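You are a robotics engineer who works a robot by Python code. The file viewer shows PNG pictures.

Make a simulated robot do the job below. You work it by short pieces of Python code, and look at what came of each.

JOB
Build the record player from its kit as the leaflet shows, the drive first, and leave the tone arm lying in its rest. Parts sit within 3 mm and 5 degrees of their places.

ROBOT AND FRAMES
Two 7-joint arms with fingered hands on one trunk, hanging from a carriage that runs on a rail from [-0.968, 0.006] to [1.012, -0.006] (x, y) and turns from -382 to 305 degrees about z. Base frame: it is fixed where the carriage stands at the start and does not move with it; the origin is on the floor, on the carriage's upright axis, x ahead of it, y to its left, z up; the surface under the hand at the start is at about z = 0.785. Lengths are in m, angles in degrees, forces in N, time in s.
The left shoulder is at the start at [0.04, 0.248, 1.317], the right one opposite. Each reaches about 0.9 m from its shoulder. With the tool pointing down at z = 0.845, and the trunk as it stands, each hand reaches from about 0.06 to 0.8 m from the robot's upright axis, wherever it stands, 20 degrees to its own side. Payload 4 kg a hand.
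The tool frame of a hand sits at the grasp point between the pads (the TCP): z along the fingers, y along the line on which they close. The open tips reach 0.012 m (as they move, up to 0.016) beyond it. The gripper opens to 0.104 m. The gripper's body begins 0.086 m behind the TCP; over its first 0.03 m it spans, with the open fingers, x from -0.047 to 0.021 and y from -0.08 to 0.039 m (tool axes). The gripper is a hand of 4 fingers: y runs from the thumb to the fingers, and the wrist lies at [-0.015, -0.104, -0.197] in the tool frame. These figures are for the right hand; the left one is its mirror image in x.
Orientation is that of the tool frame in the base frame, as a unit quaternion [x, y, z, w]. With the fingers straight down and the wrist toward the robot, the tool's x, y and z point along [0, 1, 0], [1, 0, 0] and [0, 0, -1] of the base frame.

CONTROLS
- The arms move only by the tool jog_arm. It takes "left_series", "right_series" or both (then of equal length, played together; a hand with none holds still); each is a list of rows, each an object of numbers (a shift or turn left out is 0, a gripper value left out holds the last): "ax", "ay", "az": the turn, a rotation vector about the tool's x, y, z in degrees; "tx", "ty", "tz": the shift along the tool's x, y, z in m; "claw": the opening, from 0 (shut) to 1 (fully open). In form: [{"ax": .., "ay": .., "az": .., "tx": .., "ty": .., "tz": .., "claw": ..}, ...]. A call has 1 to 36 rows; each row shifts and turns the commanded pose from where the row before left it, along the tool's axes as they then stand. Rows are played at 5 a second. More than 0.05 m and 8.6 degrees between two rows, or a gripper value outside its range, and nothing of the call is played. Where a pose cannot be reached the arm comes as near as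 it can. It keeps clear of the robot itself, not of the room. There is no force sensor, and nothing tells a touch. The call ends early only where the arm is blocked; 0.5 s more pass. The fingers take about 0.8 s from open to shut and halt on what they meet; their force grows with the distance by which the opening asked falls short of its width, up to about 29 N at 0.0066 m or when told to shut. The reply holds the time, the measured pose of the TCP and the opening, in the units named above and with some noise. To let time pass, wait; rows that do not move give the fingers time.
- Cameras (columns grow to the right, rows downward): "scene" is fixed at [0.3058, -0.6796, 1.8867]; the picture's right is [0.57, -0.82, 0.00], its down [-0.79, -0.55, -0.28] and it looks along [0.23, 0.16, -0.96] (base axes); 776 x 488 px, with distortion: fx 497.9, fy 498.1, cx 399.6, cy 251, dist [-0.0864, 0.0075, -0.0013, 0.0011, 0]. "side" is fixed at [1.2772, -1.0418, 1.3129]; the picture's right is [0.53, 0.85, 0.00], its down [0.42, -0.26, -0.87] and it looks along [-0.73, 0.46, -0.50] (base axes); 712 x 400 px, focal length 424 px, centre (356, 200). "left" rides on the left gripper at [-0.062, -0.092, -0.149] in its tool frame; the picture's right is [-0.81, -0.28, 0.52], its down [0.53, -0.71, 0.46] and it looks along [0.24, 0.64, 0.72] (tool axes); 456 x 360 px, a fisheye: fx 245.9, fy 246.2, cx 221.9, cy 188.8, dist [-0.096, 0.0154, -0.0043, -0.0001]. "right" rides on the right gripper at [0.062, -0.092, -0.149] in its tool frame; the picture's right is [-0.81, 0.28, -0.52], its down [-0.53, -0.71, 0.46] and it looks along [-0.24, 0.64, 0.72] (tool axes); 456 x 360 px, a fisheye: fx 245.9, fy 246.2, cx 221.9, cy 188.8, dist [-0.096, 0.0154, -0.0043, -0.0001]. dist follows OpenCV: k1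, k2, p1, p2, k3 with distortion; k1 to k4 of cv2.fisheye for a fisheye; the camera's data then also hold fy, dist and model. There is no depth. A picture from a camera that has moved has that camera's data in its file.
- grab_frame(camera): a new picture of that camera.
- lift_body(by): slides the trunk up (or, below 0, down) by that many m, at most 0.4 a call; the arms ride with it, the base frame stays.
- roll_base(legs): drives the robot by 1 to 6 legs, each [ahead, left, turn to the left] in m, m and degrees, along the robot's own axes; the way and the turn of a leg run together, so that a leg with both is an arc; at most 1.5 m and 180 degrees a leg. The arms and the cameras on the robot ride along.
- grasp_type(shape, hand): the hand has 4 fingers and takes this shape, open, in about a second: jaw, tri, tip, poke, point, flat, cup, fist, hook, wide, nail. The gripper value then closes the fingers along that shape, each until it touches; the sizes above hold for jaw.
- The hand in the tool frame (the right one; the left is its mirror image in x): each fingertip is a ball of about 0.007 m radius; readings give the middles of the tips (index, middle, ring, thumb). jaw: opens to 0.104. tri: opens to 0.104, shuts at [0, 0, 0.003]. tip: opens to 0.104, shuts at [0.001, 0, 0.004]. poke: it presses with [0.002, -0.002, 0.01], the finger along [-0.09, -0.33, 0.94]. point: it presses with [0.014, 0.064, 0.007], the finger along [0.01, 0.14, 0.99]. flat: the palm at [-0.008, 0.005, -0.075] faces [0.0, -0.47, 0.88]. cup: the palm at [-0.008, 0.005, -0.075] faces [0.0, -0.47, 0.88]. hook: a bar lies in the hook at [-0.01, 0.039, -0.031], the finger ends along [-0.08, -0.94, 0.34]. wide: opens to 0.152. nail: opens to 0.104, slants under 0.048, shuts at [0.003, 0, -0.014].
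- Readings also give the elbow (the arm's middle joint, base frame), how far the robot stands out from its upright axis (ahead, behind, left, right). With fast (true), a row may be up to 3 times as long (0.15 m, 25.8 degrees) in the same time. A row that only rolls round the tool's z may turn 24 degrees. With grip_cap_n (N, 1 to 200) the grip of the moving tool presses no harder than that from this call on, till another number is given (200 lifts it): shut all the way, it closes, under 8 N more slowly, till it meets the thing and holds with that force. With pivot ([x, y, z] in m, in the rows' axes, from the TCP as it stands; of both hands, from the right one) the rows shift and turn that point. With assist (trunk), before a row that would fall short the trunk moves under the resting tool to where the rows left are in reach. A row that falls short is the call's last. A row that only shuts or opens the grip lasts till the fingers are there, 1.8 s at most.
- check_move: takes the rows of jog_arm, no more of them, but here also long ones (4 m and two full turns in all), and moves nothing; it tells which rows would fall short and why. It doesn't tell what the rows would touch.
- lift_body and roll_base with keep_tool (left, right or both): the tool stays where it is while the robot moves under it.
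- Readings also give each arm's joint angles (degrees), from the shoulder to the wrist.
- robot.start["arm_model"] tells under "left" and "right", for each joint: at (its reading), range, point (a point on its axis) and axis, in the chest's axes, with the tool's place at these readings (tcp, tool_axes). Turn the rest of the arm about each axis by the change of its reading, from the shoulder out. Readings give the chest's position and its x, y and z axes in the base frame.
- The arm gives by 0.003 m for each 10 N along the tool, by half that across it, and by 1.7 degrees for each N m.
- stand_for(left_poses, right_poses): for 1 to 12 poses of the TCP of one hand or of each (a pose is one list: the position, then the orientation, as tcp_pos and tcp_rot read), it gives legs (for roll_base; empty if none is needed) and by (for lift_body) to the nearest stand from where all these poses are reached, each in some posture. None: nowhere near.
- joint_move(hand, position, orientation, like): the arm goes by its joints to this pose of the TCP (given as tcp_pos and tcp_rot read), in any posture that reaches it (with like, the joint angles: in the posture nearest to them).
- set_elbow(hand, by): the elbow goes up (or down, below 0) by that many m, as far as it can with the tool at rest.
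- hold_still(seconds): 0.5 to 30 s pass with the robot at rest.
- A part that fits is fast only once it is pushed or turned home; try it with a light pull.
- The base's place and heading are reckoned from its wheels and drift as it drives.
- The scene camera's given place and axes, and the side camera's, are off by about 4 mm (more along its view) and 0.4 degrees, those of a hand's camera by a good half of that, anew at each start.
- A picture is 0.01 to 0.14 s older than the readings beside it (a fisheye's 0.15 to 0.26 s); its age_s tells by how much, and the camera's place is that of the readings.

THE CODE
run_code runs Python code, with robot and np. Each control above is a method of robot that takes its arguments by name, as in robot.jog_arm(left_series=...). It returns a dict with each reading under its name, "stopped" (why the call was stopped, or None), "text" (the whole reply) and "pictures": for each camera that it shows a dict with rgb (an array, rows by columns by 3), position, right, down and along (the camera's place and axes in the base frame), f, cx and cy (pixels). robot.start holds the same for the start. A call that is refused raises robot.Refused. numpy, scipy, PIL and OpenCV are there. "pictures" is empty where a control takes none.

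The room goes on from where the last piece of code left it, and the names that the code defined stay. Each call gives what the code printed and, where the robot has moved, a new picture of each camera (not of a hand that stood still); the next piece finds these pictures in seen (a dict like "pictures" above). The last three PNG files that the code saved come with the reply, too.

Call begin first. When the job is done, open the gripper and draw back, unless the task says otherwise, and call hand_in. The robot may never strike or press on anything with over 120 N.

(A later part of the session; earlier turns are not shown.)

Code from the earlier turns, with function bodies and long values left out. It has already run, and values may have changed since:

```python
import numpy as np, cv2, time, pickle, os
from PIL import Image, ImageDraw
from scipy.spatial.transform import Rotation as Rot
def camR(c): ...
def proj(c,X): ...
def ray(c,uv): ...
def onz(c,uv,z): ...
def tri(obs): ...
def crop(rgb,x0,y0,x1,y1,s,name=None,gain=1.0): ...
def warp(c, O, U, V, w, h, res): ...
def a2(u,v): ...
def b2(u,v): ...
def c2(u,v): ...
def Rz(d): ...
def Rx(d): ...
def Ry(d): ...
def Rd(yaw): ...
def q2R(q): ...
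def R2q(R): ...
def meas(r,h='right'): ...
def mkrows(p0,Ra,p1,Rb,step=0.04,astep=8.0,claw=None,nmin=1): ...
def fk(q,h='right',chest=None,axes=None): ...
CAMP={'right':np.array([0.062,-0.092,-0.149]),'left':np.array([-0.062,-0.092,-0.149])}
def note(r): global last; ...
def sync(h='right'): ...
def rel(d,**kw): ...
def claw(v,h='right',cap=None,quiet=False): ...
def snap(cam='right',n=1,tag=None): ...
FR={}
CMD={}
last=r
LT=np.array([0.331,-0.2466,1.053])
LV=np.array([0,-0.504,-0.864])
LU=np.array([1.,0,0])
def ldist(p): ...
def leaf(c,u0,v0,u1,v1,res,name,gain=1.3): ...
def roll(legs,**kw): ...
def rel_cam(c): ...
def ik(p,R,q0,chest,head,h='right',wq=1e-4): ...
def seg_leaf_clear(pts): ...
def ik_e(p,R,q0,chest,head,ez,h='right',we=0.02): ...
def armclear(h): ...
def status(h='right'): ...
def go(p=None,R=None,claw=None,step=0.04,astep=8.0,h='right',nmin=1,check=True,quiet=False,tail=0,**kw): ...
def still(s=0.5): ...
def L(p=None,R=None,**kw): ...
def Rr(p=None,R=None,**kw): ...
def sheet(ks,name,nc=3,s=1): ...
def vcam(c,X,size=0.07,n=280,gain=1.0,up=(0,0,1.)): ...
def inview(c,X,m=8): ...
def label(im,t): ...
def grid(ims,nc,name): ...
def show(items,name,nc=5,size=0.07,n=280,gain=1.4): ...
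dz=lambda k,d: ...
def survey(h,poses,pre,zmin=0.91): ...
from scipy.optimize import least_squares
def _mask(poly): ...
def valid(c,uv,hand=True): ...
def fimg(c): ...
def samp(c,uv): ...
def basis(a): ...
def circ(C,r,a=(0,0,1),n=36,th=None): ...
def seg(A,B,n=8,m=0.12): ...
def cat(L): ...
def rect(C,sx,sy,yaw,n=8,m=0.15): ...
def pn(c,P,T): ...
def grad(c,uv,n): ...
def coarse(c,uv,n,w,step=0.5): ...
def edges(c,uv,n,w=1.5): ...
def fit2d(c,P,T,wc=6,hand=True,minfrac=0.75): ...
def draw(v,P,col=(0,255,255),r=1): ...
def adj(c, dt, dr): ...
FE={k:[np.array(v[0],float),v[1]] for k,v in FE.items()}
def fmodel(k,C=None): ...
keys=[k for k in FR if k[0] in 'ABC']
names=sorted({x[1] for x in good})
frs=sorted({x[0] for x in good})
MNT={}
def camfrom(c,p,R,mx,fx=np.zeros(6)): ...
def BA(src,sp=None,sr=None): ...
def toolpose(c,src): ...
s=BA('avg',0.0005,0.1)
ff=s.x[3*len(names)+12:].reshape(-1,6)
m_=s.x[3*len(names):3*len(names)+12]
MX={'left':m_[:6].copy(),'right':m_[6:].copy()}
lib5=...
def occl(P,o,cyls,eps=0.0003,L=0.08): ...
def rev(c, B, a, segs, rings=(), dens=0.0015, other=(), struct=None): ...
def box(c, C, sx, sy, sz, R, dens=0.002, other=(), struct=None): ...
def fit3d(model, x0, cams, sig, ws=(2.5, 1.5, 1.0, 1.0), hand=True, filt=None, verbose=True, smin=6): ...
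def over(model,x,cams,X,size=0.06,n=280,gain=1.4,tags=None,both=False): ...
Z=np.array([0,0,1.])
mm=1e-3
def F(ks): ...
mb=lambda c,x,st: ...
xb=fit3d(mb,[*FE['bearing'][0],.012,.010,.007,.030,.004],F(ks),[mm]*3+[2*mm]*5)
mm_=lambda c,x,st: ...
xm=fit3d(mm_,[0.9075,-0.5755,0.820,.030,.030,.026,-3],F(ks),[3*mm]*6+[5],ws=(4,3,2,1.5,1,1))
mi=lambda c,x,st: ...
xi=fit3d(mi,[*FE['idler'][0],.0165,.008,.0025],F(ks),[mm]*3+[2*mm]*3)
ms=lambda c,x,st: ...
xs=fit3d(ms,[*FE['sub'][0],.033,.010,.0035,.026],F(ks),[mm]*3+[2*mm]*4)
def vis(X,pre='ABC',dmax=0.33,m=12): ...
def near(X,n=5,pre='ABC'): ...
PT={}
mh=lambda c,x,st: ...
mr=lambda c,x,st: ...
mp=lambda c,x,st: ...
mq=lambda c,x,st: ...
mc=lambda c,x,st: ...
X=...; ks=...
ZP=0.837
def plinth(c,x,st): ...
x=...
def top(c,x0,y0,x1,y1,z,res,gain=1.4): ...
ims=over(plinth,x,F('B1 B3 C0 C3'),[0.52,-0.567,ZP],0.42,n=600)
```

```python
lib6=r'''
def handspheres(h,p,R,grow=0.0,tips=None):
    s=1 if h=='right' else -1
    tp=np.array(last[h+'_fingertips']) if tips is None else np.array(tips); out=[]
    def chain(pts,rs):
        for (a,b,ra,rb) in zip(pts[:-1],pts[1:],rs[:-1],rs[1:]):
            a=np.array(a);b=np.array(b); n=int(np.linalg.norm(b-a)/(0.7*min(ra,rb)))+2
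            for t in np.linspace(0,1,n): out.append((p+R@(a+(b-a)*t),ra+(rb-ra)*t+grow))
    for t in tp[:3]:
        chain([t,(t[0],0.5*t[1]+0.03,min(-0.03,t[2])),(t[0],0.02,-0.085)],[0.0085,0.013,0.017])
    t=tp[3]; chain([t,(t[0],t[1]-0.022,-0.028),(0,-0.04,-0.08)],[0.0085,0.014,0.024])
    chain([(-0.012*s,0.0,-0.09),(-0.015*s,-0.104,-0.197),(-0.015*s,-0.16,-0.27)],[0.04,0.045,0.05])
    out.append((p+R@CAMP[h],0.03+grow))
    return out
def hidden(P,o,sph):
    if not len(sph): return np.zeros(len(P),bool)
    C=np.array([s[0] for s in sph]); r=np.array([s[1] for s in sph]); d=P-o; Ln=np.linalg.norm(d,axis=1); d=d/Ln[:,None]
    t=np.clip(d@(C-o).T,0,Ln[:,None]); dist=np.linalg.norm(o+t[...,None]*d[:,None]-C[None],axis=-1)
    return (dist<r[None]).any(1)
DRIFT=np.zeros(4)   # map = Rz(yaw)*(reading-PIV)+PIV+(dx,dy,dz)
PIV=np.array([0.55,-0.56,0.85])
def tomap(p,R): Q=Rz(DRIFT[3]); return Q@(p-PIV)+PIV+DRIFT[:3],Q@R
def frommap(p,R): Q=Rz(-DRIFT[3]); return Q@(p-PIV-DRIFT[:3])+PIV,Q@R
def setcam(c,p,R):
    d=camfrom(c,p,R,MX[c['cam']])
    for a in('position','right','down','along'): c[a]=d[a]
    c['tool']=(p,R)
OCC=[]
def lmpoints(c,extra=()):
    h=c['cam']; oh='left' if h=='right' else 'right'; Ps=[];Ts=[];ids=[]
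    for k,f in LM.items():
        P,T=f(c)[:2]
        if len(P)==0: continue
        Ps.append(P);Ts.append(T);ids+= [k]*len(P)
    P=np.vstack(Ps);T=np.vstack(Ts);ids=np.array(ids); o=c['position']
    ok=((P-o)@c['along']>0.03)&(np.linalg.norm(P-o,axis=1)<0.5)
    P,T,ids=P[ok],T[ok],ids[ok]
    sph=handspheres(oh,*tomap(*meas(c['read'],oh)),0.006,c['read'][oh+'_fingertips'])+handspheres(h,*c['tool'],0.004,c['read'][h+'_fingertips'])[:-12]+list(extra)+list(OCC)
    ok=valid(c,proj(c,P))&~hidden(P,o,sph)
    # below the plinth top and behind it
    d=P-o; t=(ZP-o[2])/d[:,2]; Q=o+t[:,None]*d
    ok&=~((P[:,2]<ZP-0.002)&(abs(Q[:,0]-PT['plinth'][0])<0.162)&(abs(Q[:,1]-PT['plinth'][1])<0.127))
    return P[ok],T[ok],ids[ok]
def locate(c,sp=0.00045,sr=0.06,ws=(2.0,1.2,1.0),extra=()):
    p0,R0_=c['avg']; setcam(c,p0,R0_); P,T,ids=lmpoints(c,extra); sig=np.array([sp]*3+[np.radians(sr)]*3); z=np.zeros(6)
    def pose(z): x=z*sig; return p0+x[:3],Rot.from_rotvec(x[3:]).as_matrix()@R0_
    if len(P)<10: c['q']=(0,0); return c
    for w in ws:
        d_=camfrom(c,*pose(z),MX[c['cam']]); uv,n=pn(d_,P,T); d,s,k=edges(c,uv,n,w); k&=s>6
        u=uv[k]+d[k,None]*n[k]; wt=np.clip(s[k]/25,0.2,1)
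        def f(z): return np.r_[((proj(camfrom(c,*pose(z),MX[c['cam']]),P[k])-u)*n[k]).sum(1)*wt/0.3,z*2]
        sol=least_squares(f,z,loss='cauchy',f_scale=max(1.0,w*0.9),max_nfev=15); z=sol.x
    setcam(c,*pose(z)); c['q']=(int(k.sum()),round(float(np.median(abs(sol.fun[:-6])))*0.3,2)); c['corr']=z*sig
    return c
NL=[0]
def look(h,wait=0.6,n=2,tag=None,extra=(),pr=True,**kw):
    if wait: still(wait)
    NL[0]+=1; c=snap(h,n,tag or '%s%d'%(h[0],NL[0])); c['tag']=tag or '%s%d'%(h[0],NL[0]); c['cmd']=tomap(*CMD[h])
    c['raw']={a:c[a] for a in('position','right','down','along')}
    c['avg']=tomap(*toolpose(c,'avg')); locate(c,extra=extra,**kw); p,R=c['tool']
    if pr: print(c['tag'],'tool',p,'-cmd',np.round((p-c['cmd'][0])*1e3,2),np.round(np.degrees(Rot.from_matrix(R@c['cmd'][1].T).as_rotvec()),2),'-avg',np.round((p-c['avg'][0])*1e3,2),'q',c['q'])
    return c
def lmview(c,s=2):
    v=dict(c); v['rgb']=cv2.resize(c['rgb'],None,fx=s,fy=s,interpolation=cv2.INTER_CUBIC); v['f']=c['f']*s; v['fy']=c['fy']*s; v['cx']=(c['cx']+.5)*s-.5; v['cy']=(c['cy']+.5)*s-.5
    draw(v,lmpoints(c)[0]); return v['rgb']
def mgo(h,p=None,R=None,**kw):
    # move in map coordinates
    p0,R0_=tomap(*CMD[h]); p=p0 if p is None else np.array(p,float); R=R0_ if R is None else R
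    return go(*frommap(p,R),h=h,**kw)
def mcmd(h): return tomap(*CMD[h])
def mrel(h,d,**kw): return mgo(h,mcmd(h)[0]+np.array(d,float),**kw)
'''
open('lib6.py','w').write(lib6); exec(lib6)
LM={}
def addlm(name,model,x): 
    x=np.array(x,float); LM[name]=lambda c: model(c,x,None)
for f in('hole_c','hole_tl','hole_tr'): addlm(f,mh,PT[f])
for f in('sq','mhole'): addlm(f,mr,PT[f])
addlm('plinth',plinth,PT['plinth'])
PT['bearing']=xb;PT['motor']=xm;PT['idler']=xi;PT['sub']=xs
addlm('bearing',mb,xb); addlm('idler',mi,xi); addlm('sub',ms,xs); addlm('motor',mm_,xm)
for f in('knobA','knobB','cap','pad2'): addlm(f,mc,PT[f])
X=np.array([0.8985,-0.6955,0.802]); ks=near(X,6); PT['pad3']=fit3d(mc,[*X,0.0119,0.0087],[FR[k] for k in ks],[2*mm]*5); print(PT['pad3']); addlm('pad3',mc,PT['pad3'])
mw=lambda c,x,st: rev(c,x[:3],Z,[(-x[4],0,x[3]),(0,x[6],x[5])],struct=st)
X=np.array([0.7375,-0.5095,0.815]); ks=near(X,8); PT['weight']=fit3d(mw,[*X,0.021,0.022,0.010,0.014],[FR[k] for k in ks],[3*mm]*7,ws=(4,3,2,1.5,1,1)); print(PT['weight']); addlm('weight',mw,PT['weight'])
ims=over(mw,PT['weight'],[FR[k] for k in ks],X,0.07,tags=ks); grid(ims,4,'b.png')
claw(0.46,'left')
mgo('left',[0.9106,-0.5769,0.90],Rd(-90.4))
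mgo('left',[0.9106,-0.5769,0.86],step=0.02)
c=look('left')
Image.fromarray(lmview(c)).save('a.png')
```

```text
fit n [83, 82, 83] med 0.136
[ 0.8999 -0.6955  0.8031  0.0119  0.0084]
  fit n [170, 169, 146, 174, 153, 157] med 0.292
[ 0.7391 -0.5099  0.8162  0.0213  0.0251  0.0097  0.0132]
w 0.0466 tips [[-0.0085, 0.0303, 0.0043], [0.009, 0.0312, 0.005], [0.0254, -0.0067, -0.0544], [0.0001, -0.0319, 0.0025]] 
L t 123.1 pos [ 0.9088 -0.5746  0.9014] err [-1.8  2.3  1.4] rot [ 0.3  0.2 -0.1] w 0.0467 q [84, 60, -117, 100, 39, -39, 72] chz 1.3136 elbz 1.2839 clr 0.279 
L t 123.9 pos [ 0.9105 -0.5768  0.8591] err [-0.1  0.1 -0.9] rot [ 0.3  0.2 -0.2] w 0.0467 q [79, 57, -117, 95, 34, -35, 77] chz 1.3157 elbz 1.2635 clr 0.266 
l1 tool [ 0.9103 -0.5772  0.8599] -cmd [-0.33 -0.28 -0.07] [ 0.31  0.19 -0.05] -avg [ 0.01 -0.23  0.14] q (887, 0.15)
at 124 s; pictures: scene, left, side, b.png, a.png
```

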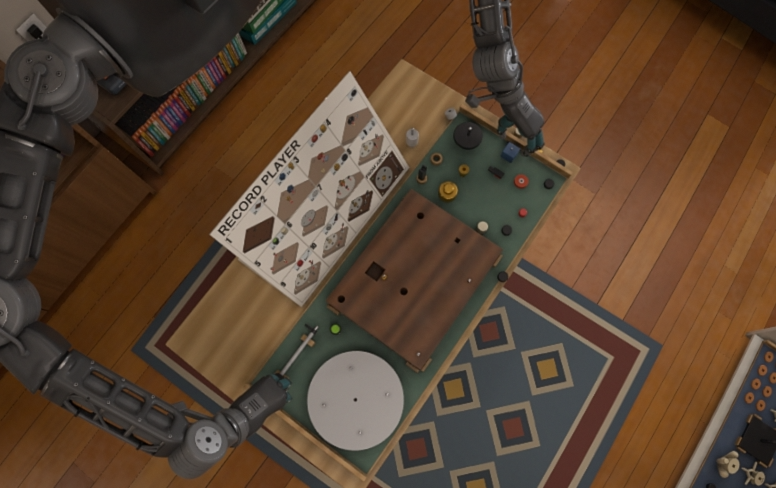

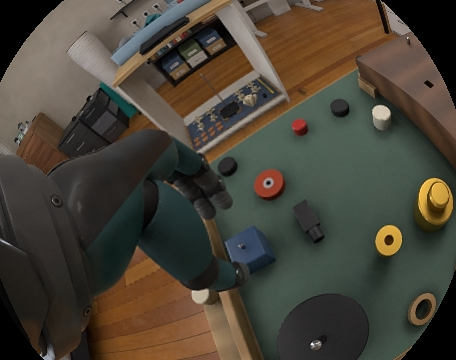

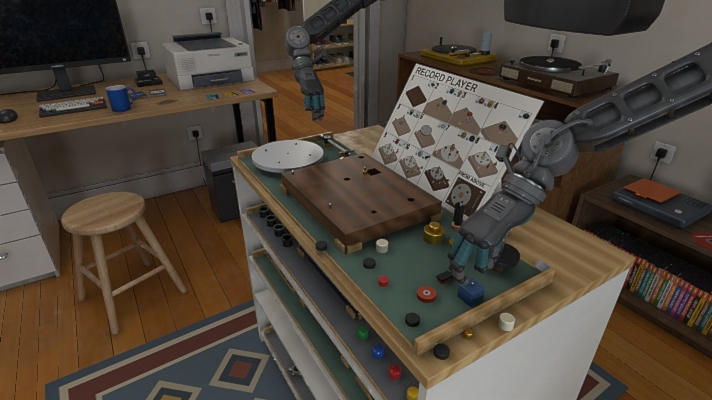

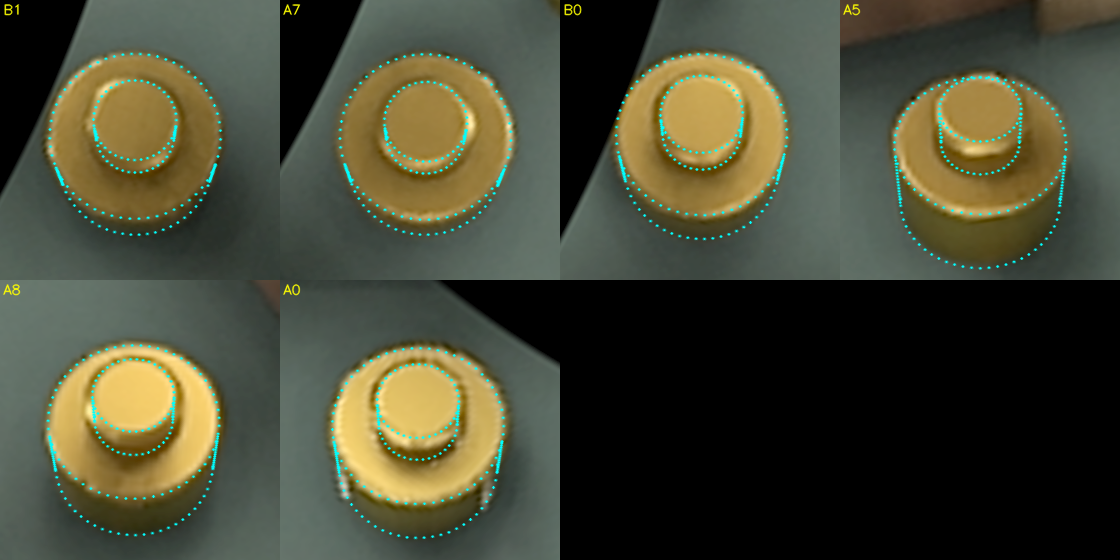

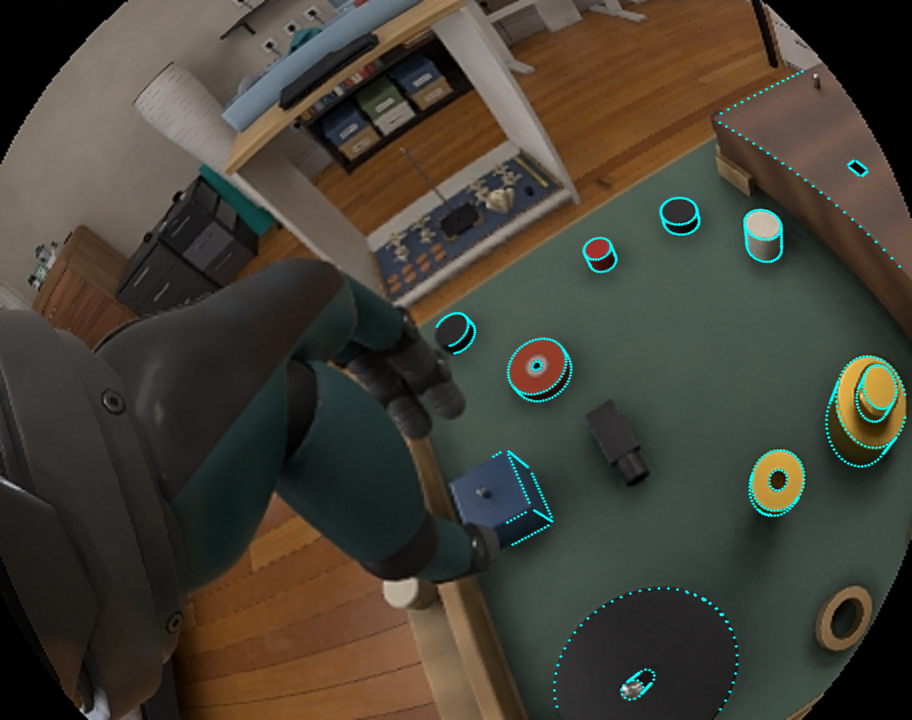

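```python
LM.pop('motor')
mgo('left',[0.9106,-0.5769,0.8215],step=0.01)
c0=look('left')
claw(0.0,'left',cap=12)
c1=look('left')
mrel('left',[0,0,0.03],step=0.008)
c2=look('left'); print(last['left_width'],last['left_fingertips'])
d=snap('side',2,'d')
ims=[vcam(c,c['tool'][0]-0.008*Z,0.09,400,1.5)['rgb'] for c in(c0,c1,c2)]+[vcam(d,c2['tool'][0]+0.02*Z,0.16,400,1.5)['rgb']]
grid(ims,4,'a.png')
```

```text
L t 125.7 pos [ 0.9103 -0.5764  0.8225] err [-0.3  0.5  1. ] rot [ 0.2  0.2 -0.1] w 0.0467 q [74, 54, -115, 90, 30, -33, 80] chz 1.3157 elbz 1.2415 clr 0.251 
l2 tool [ 0.9106 -0.5769  0.8217] -cmd [0.   0.03 0.22] [ 0.25  0.08 -0.04] -avg [ 0.38 -0.08 -0.07] q (702, 0.14)
w 0.0285 tips [[-0.0081, 0.0202, 0.0038], [0.0078, 0.0204, 0.0031], [0.0258, -0.0073, -0.0604], [0.0005, -0.0216, 0.003]] 
l3 tool [ 0.9106 -0.577   0.8216] -cmd [ 0.04 -0.07  0.13] [ 0.25  0.09 -0.04] -avg [ 0.07  0.01 -0.08] q (715, 0.15)
L t 129.5 pos [ 0.9118 -0.5772  0.852 ] err [ 1.2 -0.3  0.5] rot [ 0.3  0.1 -0.1] w 0.028 q [78, 56, -116, 93, 33, -34, 78] chz 1.3175 elbz 1.2613 clr 0.262 
l4 tool [ 0.9111 -0.5773  0.8516] -cmd [ 0.53 -0.37  0.1 ] [ 0.31  0.15 -0.04] -avg [ 0.62 -0.87 -0.25] q (804, 0.14)
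0.028 [[-0.0081, 0.0202, 0.0038], [0.0078, 0.0204, 0.0031], [0.026, -0.0041, -0.0663], [0.0005, -0.0216, 0.003]]
at 130 s; pictures: scene, left, side, a.png
```

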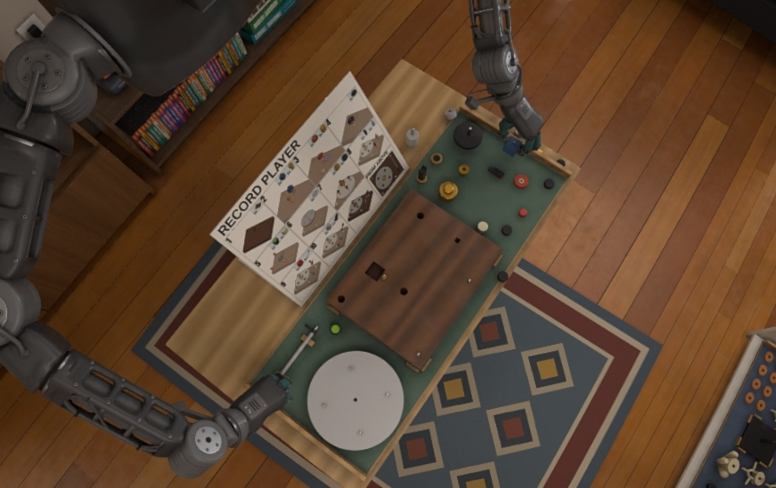

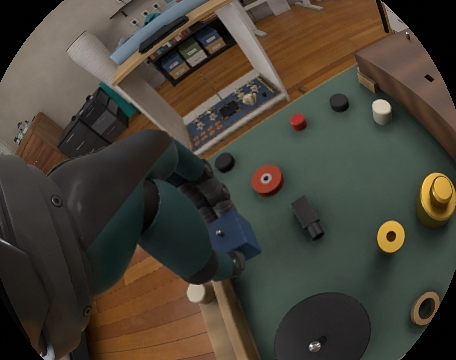

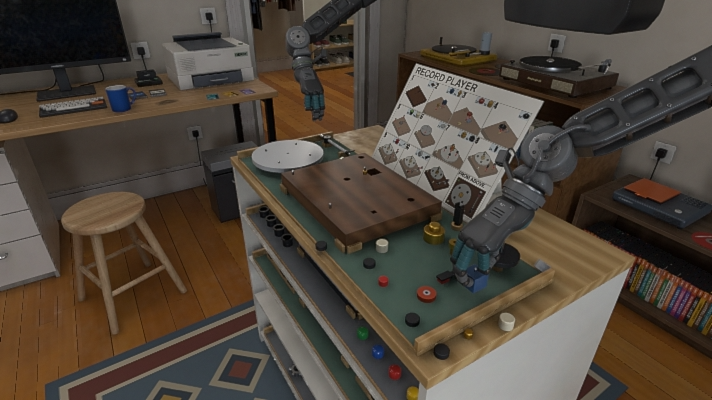

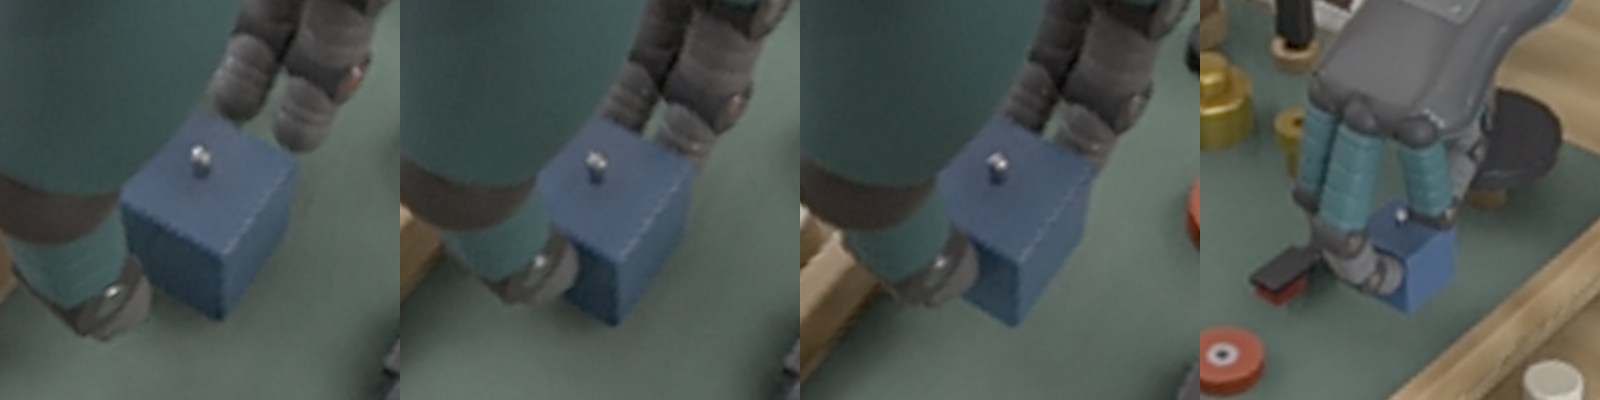

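```python
mgo('left',[0.9106,-0.5769,0.92])
mgo('left',[0.62,-0.55,0.92],Rd(-150))
mgo('left',[0.479,-0.4886,0.90],Rd(-180.3))
mgo('right',[0.20,-0.55,0.91],Rd(-30))
mgo('right',[0.33,-0.60,0.875],Rd(-15))
cl=look('left'); cr=look('right')
Image.fromarray(np.hstack([lmview(cl),lmview(cr)])).save('a.png')
grid([vcam(c,cl['tool'][0]+0.02*Z,0.2,600,1.5)['rgb'] for c in(cl,cr)],2,'b.png')
```

```text
L t 131.0 pos [ 0.9085 -0.5766  0.9211] err [-2.1  0.3  1.1] rot [ 0.3  0.1 -0.1] w 0.0278 q [86, 61, -116, 101, 41, -40, 70] chz 1.3196 elbz 1.2929 clr 0.286 
L t 133.3 pos [ 0.6206 -0.5486  0.9193] err [ 0.6  1.4 -0.7] rot [ 0.1  0.4 -0. ] w 0.0273 q [90, 28, -122, 90, 84, -21, 8] chz 1.3194 elbz 1.3056 clr 0.251 
L t 134.5 pos [ 0.4801 -0.4873  0.9004] err [1.1 1.3 0.4] rot [0.2 0.2 0.1] w 0.0277 q [78, 11, -109, 76, 106, -34, -36] chz 1.3198 elbz 1.2424 clr 0.223 
R t 135.5 pos [ 0.1998 -0.5464  0.9083] err [-0.2  3.6 -1.7] rot [ 0.3 -0.2 -0.3] w 0.0103 q [68, 64, -93, 75, 125, -46, -72] chz 1.3197 elbz 1.2534 clr 0.300 
R t 136.9 pos [ 0.328  -0.5944  0.8739] err [-2.   5.6 -1.1] rot [ 0.6  0.  -0.1] w 0.0103 q [68, 43, -94, 61, 125, -51, -78] chz 1.3206 elbz 1.2202 clr 0.237 
l5 tool [ 0.4796 -0.4871  0.9013] -cmd [0.56 1.54 1.25] [ 0.2   0.12 -0.32] -avg [-0.04  0.08  0.35] q (91, 0.12)
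r6 tool [ 0.3298 -0.5966  0.8752] -cmd [-0.24  3.41  0.21] [ 0.41  0.55 -0.2 ] -avg [0.77 0.61 1.57] q (221, 0.12)
at 138 s; pictures: scene, right, left, side, a.png, b.png
```

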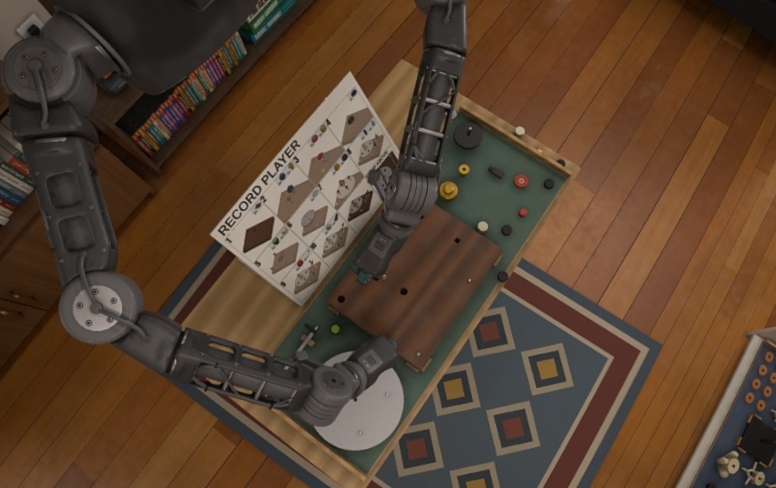

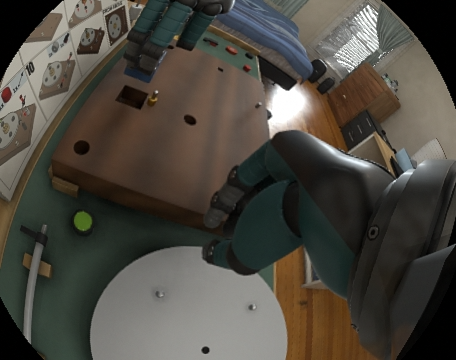

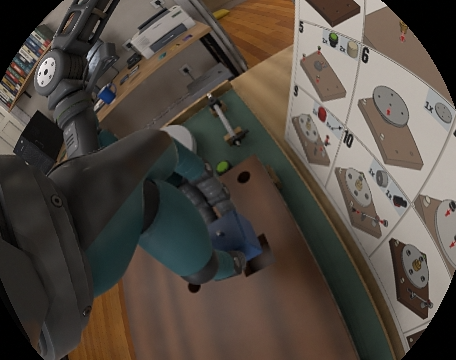

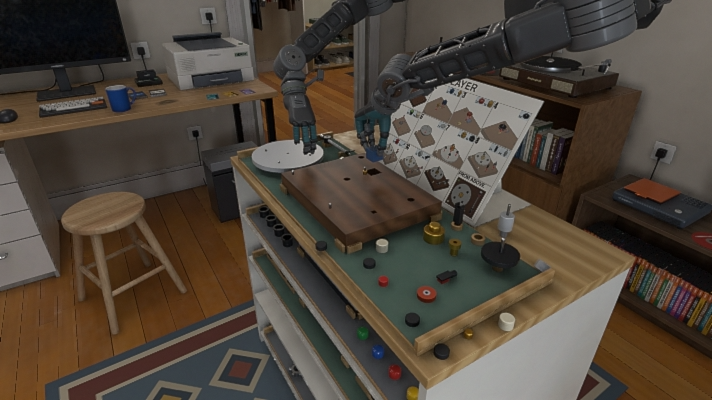

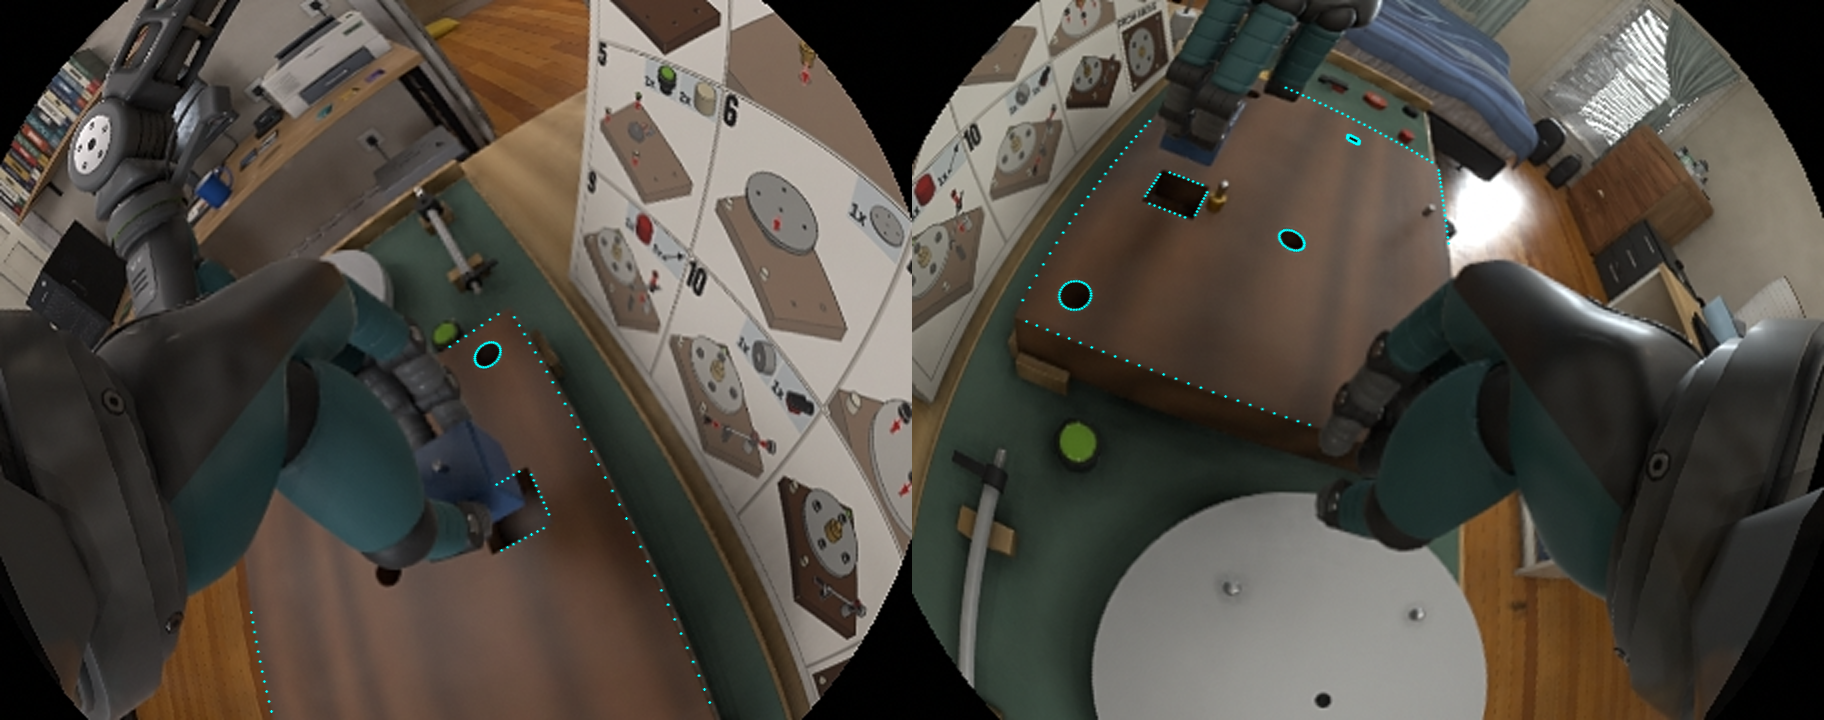

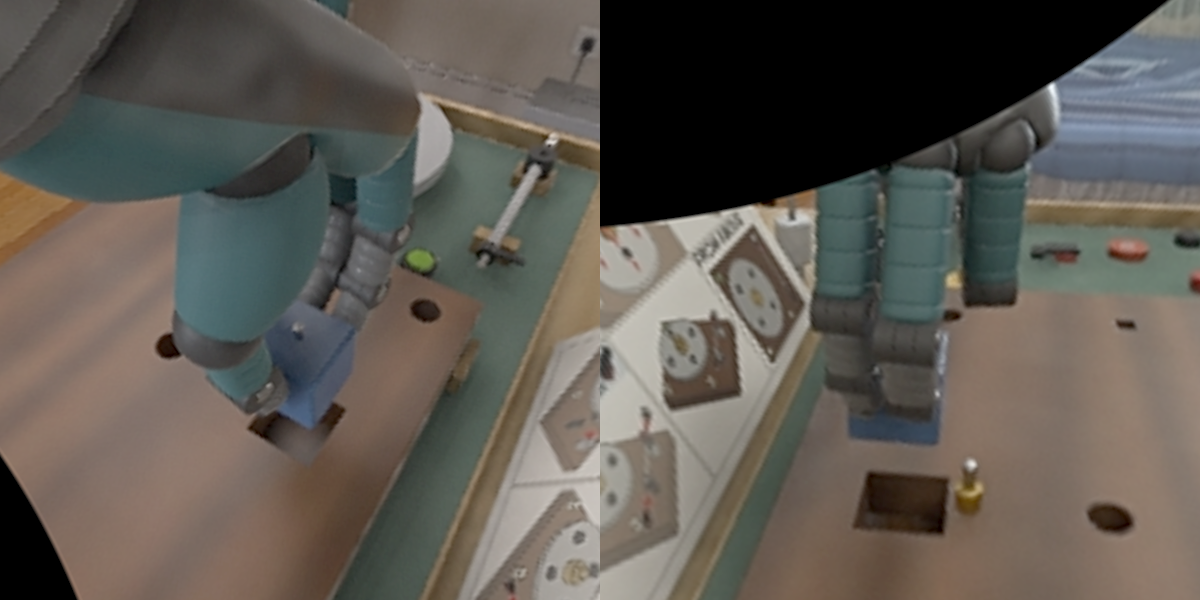

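```python
lib7=r'''
BOX={'table':(0.03,1.0,-0.745,-0.2,0.812),'plinth':(0.36,0.69,-0.695,-0.437,0.858),'platter':(0.135,0.34,-0.715,-0.51,0.84),'arm':(0.14,0.345,-0.5,-0.43,0.835),'parts':(0.70,0.93,-0.60,-0.35,0.868)}
def sph_arr(s): return np.array([x[0] for x in s]),np.array([x[1] for x in s])
def envclear(C,r,skip=()):
    best=(9,'')
    for k,(x0,x1,y0,y1,z) in BOX.items():
        if k in skip: continue
        d=np.linalg.norm(C-np.c_[np.clip(C[:,0],x0,x1),np.clip(C[:,1],y0,y1),np.minimum(C[:,2],z)],axis=1)-r
        best=min(best,(d.min(),k))
    p=C-LT; q=np.clip(p@LU,-0.005,0.425)[:,None]*LU+np.clip(p@LV,-0.003,0.297)[:,None]*LV
    return min(best,((np.linalg.norm(p-q,axis=1)-r).min(),'leaflet'))
def armspheres(h,q):
    p,R,pts=fk(np.array(q,float),h,np.array(last['chest position']),last['chest axes']); out=[]
    for a,b,r in((pts[1],pts[3],0.06),(pts[3],pts[5],0.052)):
        for t in np.linspace(0,1,9): out.append((a+(b-a)*t,r))
    return out
def pairclear(s1,s2):
    C1,r1=sph_arr(s1);C2,r2=sph_arr(s2); return (np.linalg.norm(C1[:,None]-C2[None],axis=-1)-r1[:,None]-r2[None]).min()
def heading(): return np.degrees(np.arctan2(last['chest axes'][0][1],last['chest axes'][0][0]))
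def camtool(h):
    t,M=MNT[h]; return t+MX[h][:3],Rot.from_rotvec(MX[h][3:]).as_matrix()@M
def viewpose(h,X,az,el,dist,px,roll):
    # camera looks at X along azimuth az, from elevation el; X shows at pixel px
    t,M=camtool(h); c0=dict(FR['C0' if h=='right' else 'A0']); c0.update(position=np.zeros(3),right=M[:,0],down=M[:,1],along=M[:,2])
    dt=ray(c0,px); a,e=np.radians([az,el]); dw=np.array([np.cos(a)*np.cos(e),np.sin(a)*np.cos(e),-np.sin(e)])
    def fr(d,u): s=np.cross(d,u); s/=np.linalg.norm(s); return np.c_[d,s,np.cross(d,s)]
    R=Rot.from_rotvec(dw*np.radians(roll)).as_matrix()@fr(dw,Z)@fr(dt,np.array([0,0.8,-0.6])).T
    return np.asarray(X)-dist*dw-R@t,R
def hs_(h,p,R): return handspheres(h,p,R)[:-4]+handspheres(h,p,R)[-1:]
def evalpose(h,p,R,other=None,ez=1.25):
    oh='left' if h=='right' else 'right'
    if other is None: other=handspheres(oh,*mcmd(oh))+armspheres(oh,last[oh+'_joint angles'])
    s=hs_(h,p,R); ec=envclear(*sph_arr(s)); pc=pairclear(s,other)
    q,e=ik_e(*frommap(p,R),np.array(last[h+'_joint angles'],float),np.array(last['chest position']),heading(),ez,h,we=0.005)
    a=armspheres(h,q)
    return dict(env=(round(ec[0],3),ec[1]),pair=round(pc,3),q=np.round(q),e=round(e,4),aenv=round(envclear(*sph_arr(a))[0],3),apair=round(pairclear(a,other),3),elb=a[8][0].round(2))
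def pathclear(h,p1,R1,skip=()):
    p0,R0_=mcmd(h); oh='left' if h=='right' else 'right'; other=handspheres(oh,*mcmd(oh))+armspheres(oh,last[oh+'_joint angles'])
    dv=Rot.from_matrix(R0_.T@R1).as_rotvec(); e=(9,''); pc=9
    for t in np.linspace(0,1,12):
        s=hs_(h,p0+(np.asarray(p1)-p0)*t,R0_@Rot.from_rotvec(dv*t).as_matrix()); e=min(e,envclear(*sph_arr(s),skip)); pc=min(pc,pairclear(s,other))
    return round(e[0],3),e[1],round(pc,3)
def sgo(h,p,R=None,minc=0.006,skip=(),**kw):
    R=mcmd(h)[1] if R is None else R; pc=pathclear(h,p,R,skip)
    if pc[0]<minc or pc[2]<minc: raise RuntimeError('path not clear %s'%(pc,))
    return mgo(h,p,R,**kw)
'''
open('lib7.py','w').write(lib7); exec(lib7)
X=np.array([0.479,-0.4886,0.85])
for az,el,d,px,ro in [(35,25,0.2,(70,170),0),(35,25,0.2,(70,170),-20),(35,25,0.2,(70,170),20),(50,25,0.2,(70,170),0),(50,25,0.2,(110,90),0),(65,25,0.19,(110,90),0),(20,25,0.2,(70,170),0)]:
    p,R=viewpose('right',X,az,el,d,px,ro); print(az,el,px,ro,p,R[:,2].round(2),evalpose('right',p,R))
```

```text
35 25 (70, 170) 0 [ 0.5097 -0.6107  0.8854] [ 0.63  0.11 -0.77] {'env': (np.float64(0.009), 'plinth'), 'pair': np.float64(0.053), 'q': array([  60.,    8.,  -74.,   10.,  145.,  -91., -125.]), 'e': np.float64(0.0379), 'aenv': np.float64(0.074), 'apair': np.float64(0.08), 'elb': array([ 0.33, -0.32,  1.16])}
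35 25 (70, 170) -20 [ 0.5167 -0.5917  0.9211] [ 0.75  0.03 -0.66] {'env': (np.float64(0.045), 'plinth'), 'pair': np.float64(0.018), 'q': array([  61.,    7.,  -73.,   10.,  147., -100., -142.]), 'e': np.float64(0.0246), 'aenv': np.float64(0.079), 'apair': np.float64(0.082), 'elb': array([ 0.34, -0.33,  1.17])}
35 25 (70, 170) 20 [ 0.494  -0.6185  0.8482] [ 0.51  0.24 -0.83] {'env': (np.float64(-0.014), 'plinth'), 'pair': np.float64(0.086), 'q': array([  59.,    8.,  -73.,   10.,  139.,  -83., -108.]), 'e': np.float64(0.0481), 'aenv': np.float64(0.068), 'apair': np.float64(0.08), 'elb': array([ 0.33, -0.32,  1.16])}
50 25 (70, 170) 0 [ 0.5402 -0.5986  0.8854] [ 0.58  0.27 -0.77] {'env': (np.float64(0.009), 'plinth'), 'pair': np.float64(0.054), 'q': array([  62.,    4.,  -81.,   10.,  145.,  -97., -128.]), 'e': np.float64(0.0634), 'aenv': np.float64(0.083), 'apair': np.float64(0.054), 'elb': array([ 0.36, -0.33,  1.17])}
50 25 (110, 90) 0 [ 0.5257 -0.6245  0.844 ] [ 0.41  0.02 -0.91] {'env': (np.float64(-0.014), 'plinth'), 'pair': np.float64(0.07), 'q': array([  61.,    2.,  -70.,   10.,  121.,  -85., -135.]), 'e': np.float64(0.0466), 'aenv': np.float64(0.086), 'apair': np.float64(0.05), 'elb': array([ 0.36, -0.33,  1.17])}
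65 25 (110, 90) 0 [ 0.5631 -0.5996  0.8398] [ 0.39  0.12 -0.91] {'env': (np.float64(-0.014), 'plinth'), 'pair': np.float64(0.067), 'q': array([  62.,   -2.,  -76.,   10.,  120.,  -91., -140.]), 'e': np.float64(0.06), 'aenv': np.float64(0.087), 'apair': np.float64(0.02), 'elb': array([ 0.39, -0.33,  1.18])}
20 25 (70, 170) 0 [ 0.477  -0.6145  0.8854] [ 0.64 -0.06 -0.77] {'env': (np.float64(0.009), 'plinth'), 'pair': np.float64(0.054), 'q': array([  57.,   11.,  -65.,   10.,  143.,  -85., -123.]), 'e': np.float64(0.0067), 'aenv': np.float64(0.063), 'apair': np.float64(0.107), 'elb': array([ 0.31, -0.32,  1.15])}
at 138 s; pictures: none, as the robot has not moved
```

```python
def findview(h,X,azs,els,ds,n=400,top=6,other=None,seed=0,pxs=None,waz=0.0,az0=0):
    rng=np.random.default_rng(seed); oh='left' if h=='right' else 'right'
    if other is None: other=handspheres(oh,*mcmd(oh))+armspheres(oh,last[oh+'_joint angles'])
    cand=[]; sh=np.array(last['chest position'])+np.array(last['chest axes']).T@np.array([0.04,-0.2483 if h=='right' else 0.2483,0])
    for i in range(n):
        az,el,d=rng.uniform(*azs),rng.uniform(*els),rng.uniform(*ds); px=(rng.uniform(60,170),rng.uniform(70,250)); ro=rng.uniform(-50,50)
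        if h=='left': px=(444-px[0],px[1])
        p,R=viewpose(h,X,az,el,d,px,ro); w=p+R@np.array([0,-0.104,-0.197])
        if np.linalg.norm(w-sh)>0.645: continue
        s=hs_(h,p,R); ec=envclear(*sph_arr(s))[0]; pc=pairclear(s,other)
        if ec<0.018 or pc<0.03: continue
        cand.append((el/40+d/0.1+np.hypot(px[0]-222,px[1]-189)/400+waz*abs(az-az0),az,el,d,px,ro,p,R))
    cand.sort(key=lambda x:x[0]); out=[]
    for cd in cand[:25]:
        ev=evalpose(h,cd[6],cd[7],other)
        if ev['e']<1e-3 and ev['aenv']>0.03 and ev['apair']>0.03 and abs(ev['q'][5])<100 and abs(ev['q'][6])<150 and abs(ev['q'][4])<150:
            out.append((cd[6],cd[7])); print(len(out)-1,'az %.0f el %.0f d %.3f'%cd[1:4],np.round(cd[4]),round(cd[5]),cd[6],'env',ev['env'][0],'pair',ev['pair'],ev['q'],ev['elb'])
            if len(out)>=top: break
    return out
other=handspheres('left',np.array([0.479,-0.4886,0.85]),Rd(-180))+armspheres('left',last['left_joint angles'])
V=findview('right',X,(-10,45),(20,45),(0.16,0.26),n=1500,other=other)
```

```text
at 138 s; pictures: none, as the robot has not moved
```

```python
for az,el,d,px,ro in [(0,30,0.22,(110,150),0),(0,30,0.24,(110,150),-15),(10,35,0.22,(110,150),0),(10,35,0.2,(90,170),-15),(-10,35,0.22,(110,150),0),(20,40,0.22,(110,150),0)]:
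    p,R=viewpose('right',X,az,el,d,px,ro); print(az,el,px,ro,p,R[:,2].round(2),evalpose('right',p,R,other))
print(last['right_joint angles'],heading())
```

```text
0 30 (110, 150) 0 [ 0.4196 -0.5896  0.8738] [ 0.4  -0.19 -0.9 ] {'env': (np.float64(-0.001), 'plinth'), 'pair': np.float64(0.037), 'q': array([  60.,   42.,  -93.,   62.,  160.,  -46., -114.]), 'e': np.float64(0.0), 'aenv': np.float64(0.115), 'apair': np.float64(0.158), 'elb': array([ 0.16, -0.26,  1.19])}
0 30 (110, 150) -15 [ 0.4155 -0.5885  0.9067] [ 0.44 -0.33 -0.84] {'env': (np.float64(0.032), 'plinth'), 'pair': np.float64(0.027), 'q': array([  60.,   46.,  -90.,   68.,  160.,  -47., -127.]), 'e': np.float64(0.0), 'aenv': np.float64(0.139), 'apair': np.float64(0.173), 'elb': array([ 0.14, -0.25,  1.2 ])}
10 35 (110, 150) 0 [ 0.4403 -0.5979  0.8789] [ 0.35 -0.13 -0.93] {'env': (np.float64(0.005), 'plinth'), 'pair': np.float64(0.032), 'q': array([  68.,   34., -102.,   54.,  160.,  -53., -115.]), 'e': np.float64(0.0), 'aenv': np.float64(0.135), 'apair': np.float64(0.149), 'elb': array([ 0.19, -0.3 ,  1.21])}
10 35 (90, 170) -15 [ 0.4787 -0.5904  0.9054] [ 0.51 -0.24 -0.82] {'env': (np.float64(0.031), 'plinth'), 'pair': np.float64(0.009), 'q': array([  63.,   35.,  -92.,   59.,  160.,  -55., -129.]), 'e': np.float64(0.0), 'aenv': np.float64(0.129), 'apair': np.float64(0.13), 'elb': array([ 0.19, -0.29,  1.19])}
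-10 35 (110, 150) 0 [ 0.4053 -0.5781  0.8789] [ 0.29 -0.24 -0.93] {'env': (np.float64(0.005), 'plinth'), 'pair': np.float64(0.034), 'q': array([  65.,   49., -100.,   77.,  160.,  -28., -107.]), 'e': np.float64(0.0), 'aenv': np.float64(0.135), 'apair': np.float64(0.153), 'elb': array([ 0.12, -0.25,  1.22])}
20 40 (110, 150) 0 [ 0.4625 -0.602   0.8837] [ 0.29 -0.09 -0.95] {'env': (np.float64(0.011), 'plinth'), 'pair': np.float64(0.028), 'q': array([  73.,   27., -110.,   48.,  160.,  -59., -117.]), 'e': np.float64(0.0), 'aenv': np.float64(0.141), 'apair': np.float64(0.14), 'elb': array([ 0.23, -0.32,  1.22])}
[67.7, 42.8, -94.0, 61.0, 124.7, -50.5, -77.9] -90.9970453387788
at 138 s; pictures: none, as the robot has not moved
```

```python
def findview(h,X,azs,els,ds,n=1000,top=4,other=None,seed=0,waz=0.0,az0=0,ez=1.17,pmin=0.025):
    rng=np.random.default_rng(seed); oh='left' if h=='right' else 'right'
    if other is None: other=handspheres(oh,*mcmd(oh))+armspheres(oh,last[oh+'_joint angles'])
    cand=[]; sh=np.array(last['chest position'])+np.array(last['chest axes']).T@np.array([0.04,-0.2483 if h=='right' else 0.2483,0])
    for i in range(n):
        az,el,d=rng.uniform(*azs),rng.uniform(*els),rng.uniform(*ds); px=(rng.uniform(60,170),rng.uniform(70,250)); ro=rng.uniform(-50,50)
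        if h=='left': px=(444-px[0],px[1])
        p,R=viewpose(h,X,az,el,d,px,ro); w=p+R@np.array([0,-0.104,-0.197])
        if np.linalg.norm(w-sh)>0.645: continue
        s=hs_(h,p,R); ec=envclear(*sph_arr(s))[0]; pc=pairclear(s,other)
        if ec<0.016 or pc<pmin: continue
        cand.append((el/40+d/0.1+np.hypot(px[0]-222,px[1]-189)/400+waz*abs(az-az0),az,el,d,px,ro,p,R))
    cand.sort(key=lambda x:x[0]); out=[]
    for cd in cand[:40]:
        ev=evalpose(h,cd[6],cd[7],other,ez)
        if ev['e']<1e-3 and ev['aenv']>0.04 and ev['apair']>0.03 and abs(ev['q'][5])<105 and abs(ev['q'][6])<160 and abs(ev['q'][4])<159:
            out.append((cd[6],cd[7])); print(len(out)-1,'az %.0f el %.0f d %.3f'%cd[1:4],np.round(cd[4]),round(cd[5]),cd[6],'env',ev['env'][0],'pair',ev['pair'],ev['q'],ev['elb'])
            if len(out)>=top: break
    if not out: print('none of',len(cand))
    return out
V=findview('right',X,(-10,45),(20,45),(0.16,0.26),n=2000,other=other)
print([pathclear('right',*v) for v in V])
```

```text
0 az 4 el 26 d 0.217 [107. 125.] -17 [ 0.4294 -0.6047  0.8908] env 0.016 pair 0.032 [  54.   41.  -81.   62.  156.  -49. -131.] [ 0.16 -0.25  1.17]
1 az -2 el 32 d 0.202 [110.  70.] -18 [ 0.4103 -0.6246  0.8887] env 0.017 pair 0.038 [  50.   47.  -76.   78.  124.  -24. -107.] [ 0.13 -0.23  1.17]
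2 az -8 el 31 d 0.218 [136.  70.] -31 [ 0.3975 -0.608   0.9056] env 0.032 pair 0.03 [  45.   52.  -70.   87.  115.  -21. -109.] [ 0.11 -0.2   1.17]
3 az 20 el 31 d 0.214 [92. 76.] -34 [ 0.4725 -0.6322  0.9386] env 0.066 pair 0.033 [  56.   37.  -76.   61.  151.  -54. -150.] [ 0.18 -0.27  1.17]
[(np.float64(0.008), 'plinth', np.float64(0.033)), (np.float64(0.007), 'plinth', np.float64(0.036)), (np.float64(0.01), 'plinth', np.float64(0.022)), (np.float64(0.011), 'plinth', np.float64(0.021))]
at 138 s; pictures: none, as the robot has not moved
```

```python
VM=V[0]
mrel('right',[0,0,0.025],quiet=True)
sgo('right',VM[0]+[0,0,0.005],VM[1])
mgo('left',[0.479,-0.4886,0.874],step=0.01)
cl=look('left'); cr=look('right')
def RV(v): return Rot.from_rotvec(np.radians(v)).as_matrix()
def hocc(c,h,tool):
    return handspheres(h,*tool,0.001,c['read'][h+'_fingertips'])[:-9]
def mkfilt(h,tool,grow=0.0):
    def f(c,P): return ~hidden(P,c['position'],handspheres(h,*tool,grow,c['read'][h+'_fingertips'])[:-9])
    return f
# motor: x = centre of its bottom face, tilt x, tilt y, yaw
def mmot(c,x,st):
    R=RV(x[3:6]); return box(c,x[:3]+R@Z*0.0145,0.0315,0.0315,0.029,R,dens=0.0015,struct=st)
x0=np.r_[cl['tool'][0]+[0,0,-0.0277],0,0,-0.5]
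x=fit3d(mmot,x0,[cl,cr],[2*mm]*3+[3]*3,hand=False,filt=mkfilt('left',cl['tool'])); print(x, 'rel tool',cl['tool'][1].T@(x[:3]-cl['tool'][0]))
grid(over(mmot,x,[cl,cr],x[:3]+0.01*Z,0.08,n=450,gain=1.7,both=True),4,'a.png')
```

```text
R t 140.2 pos [ 0.4268 -0.6015  0.8952] err [-2.6  3.2 -0.6] rot [ 0.1  0.3 -0.3] w 0.0103 q [47, 41, -68, 64, 143, -50, -124] chz 1.3205 elbz 1.1471 clr 0.187 
L t 141.2 pos [ 0.4781 -0.4881  0.8751] err [-0.9  0.5  1.1] rot [ 0.1  0.1 -0.3] w 0.0277 q [74, 9, -108, 72, 106, -33, -40] chz 1.3204 elbz 1.2212 clr 0.210 
l7 tool [ 0.4778 -0.4884  0.8748] -cmd [-1.18  0.16  0.8 ] [ 0.19  0.13 -0.83] -avg [-0.63 -0.43  0.1 ] q (78, 0.2)
r8 tool [ 0.4266 -0.6008  0.8965] -cmd [-2.83  3.82  0.72] [ 0.    0.6  -0.53] -avg [0.17 1.75 0.64] q (205, 0.14)
  fit n [99, 24] med 0.17
[ 0.479  -0.4876  0.8476  2.3896  4.3767 -0.0694] rel tool [-0.0008 -0.0012  0.0272]
at 142 s; pictures: scene, right, left, side, a.png
```

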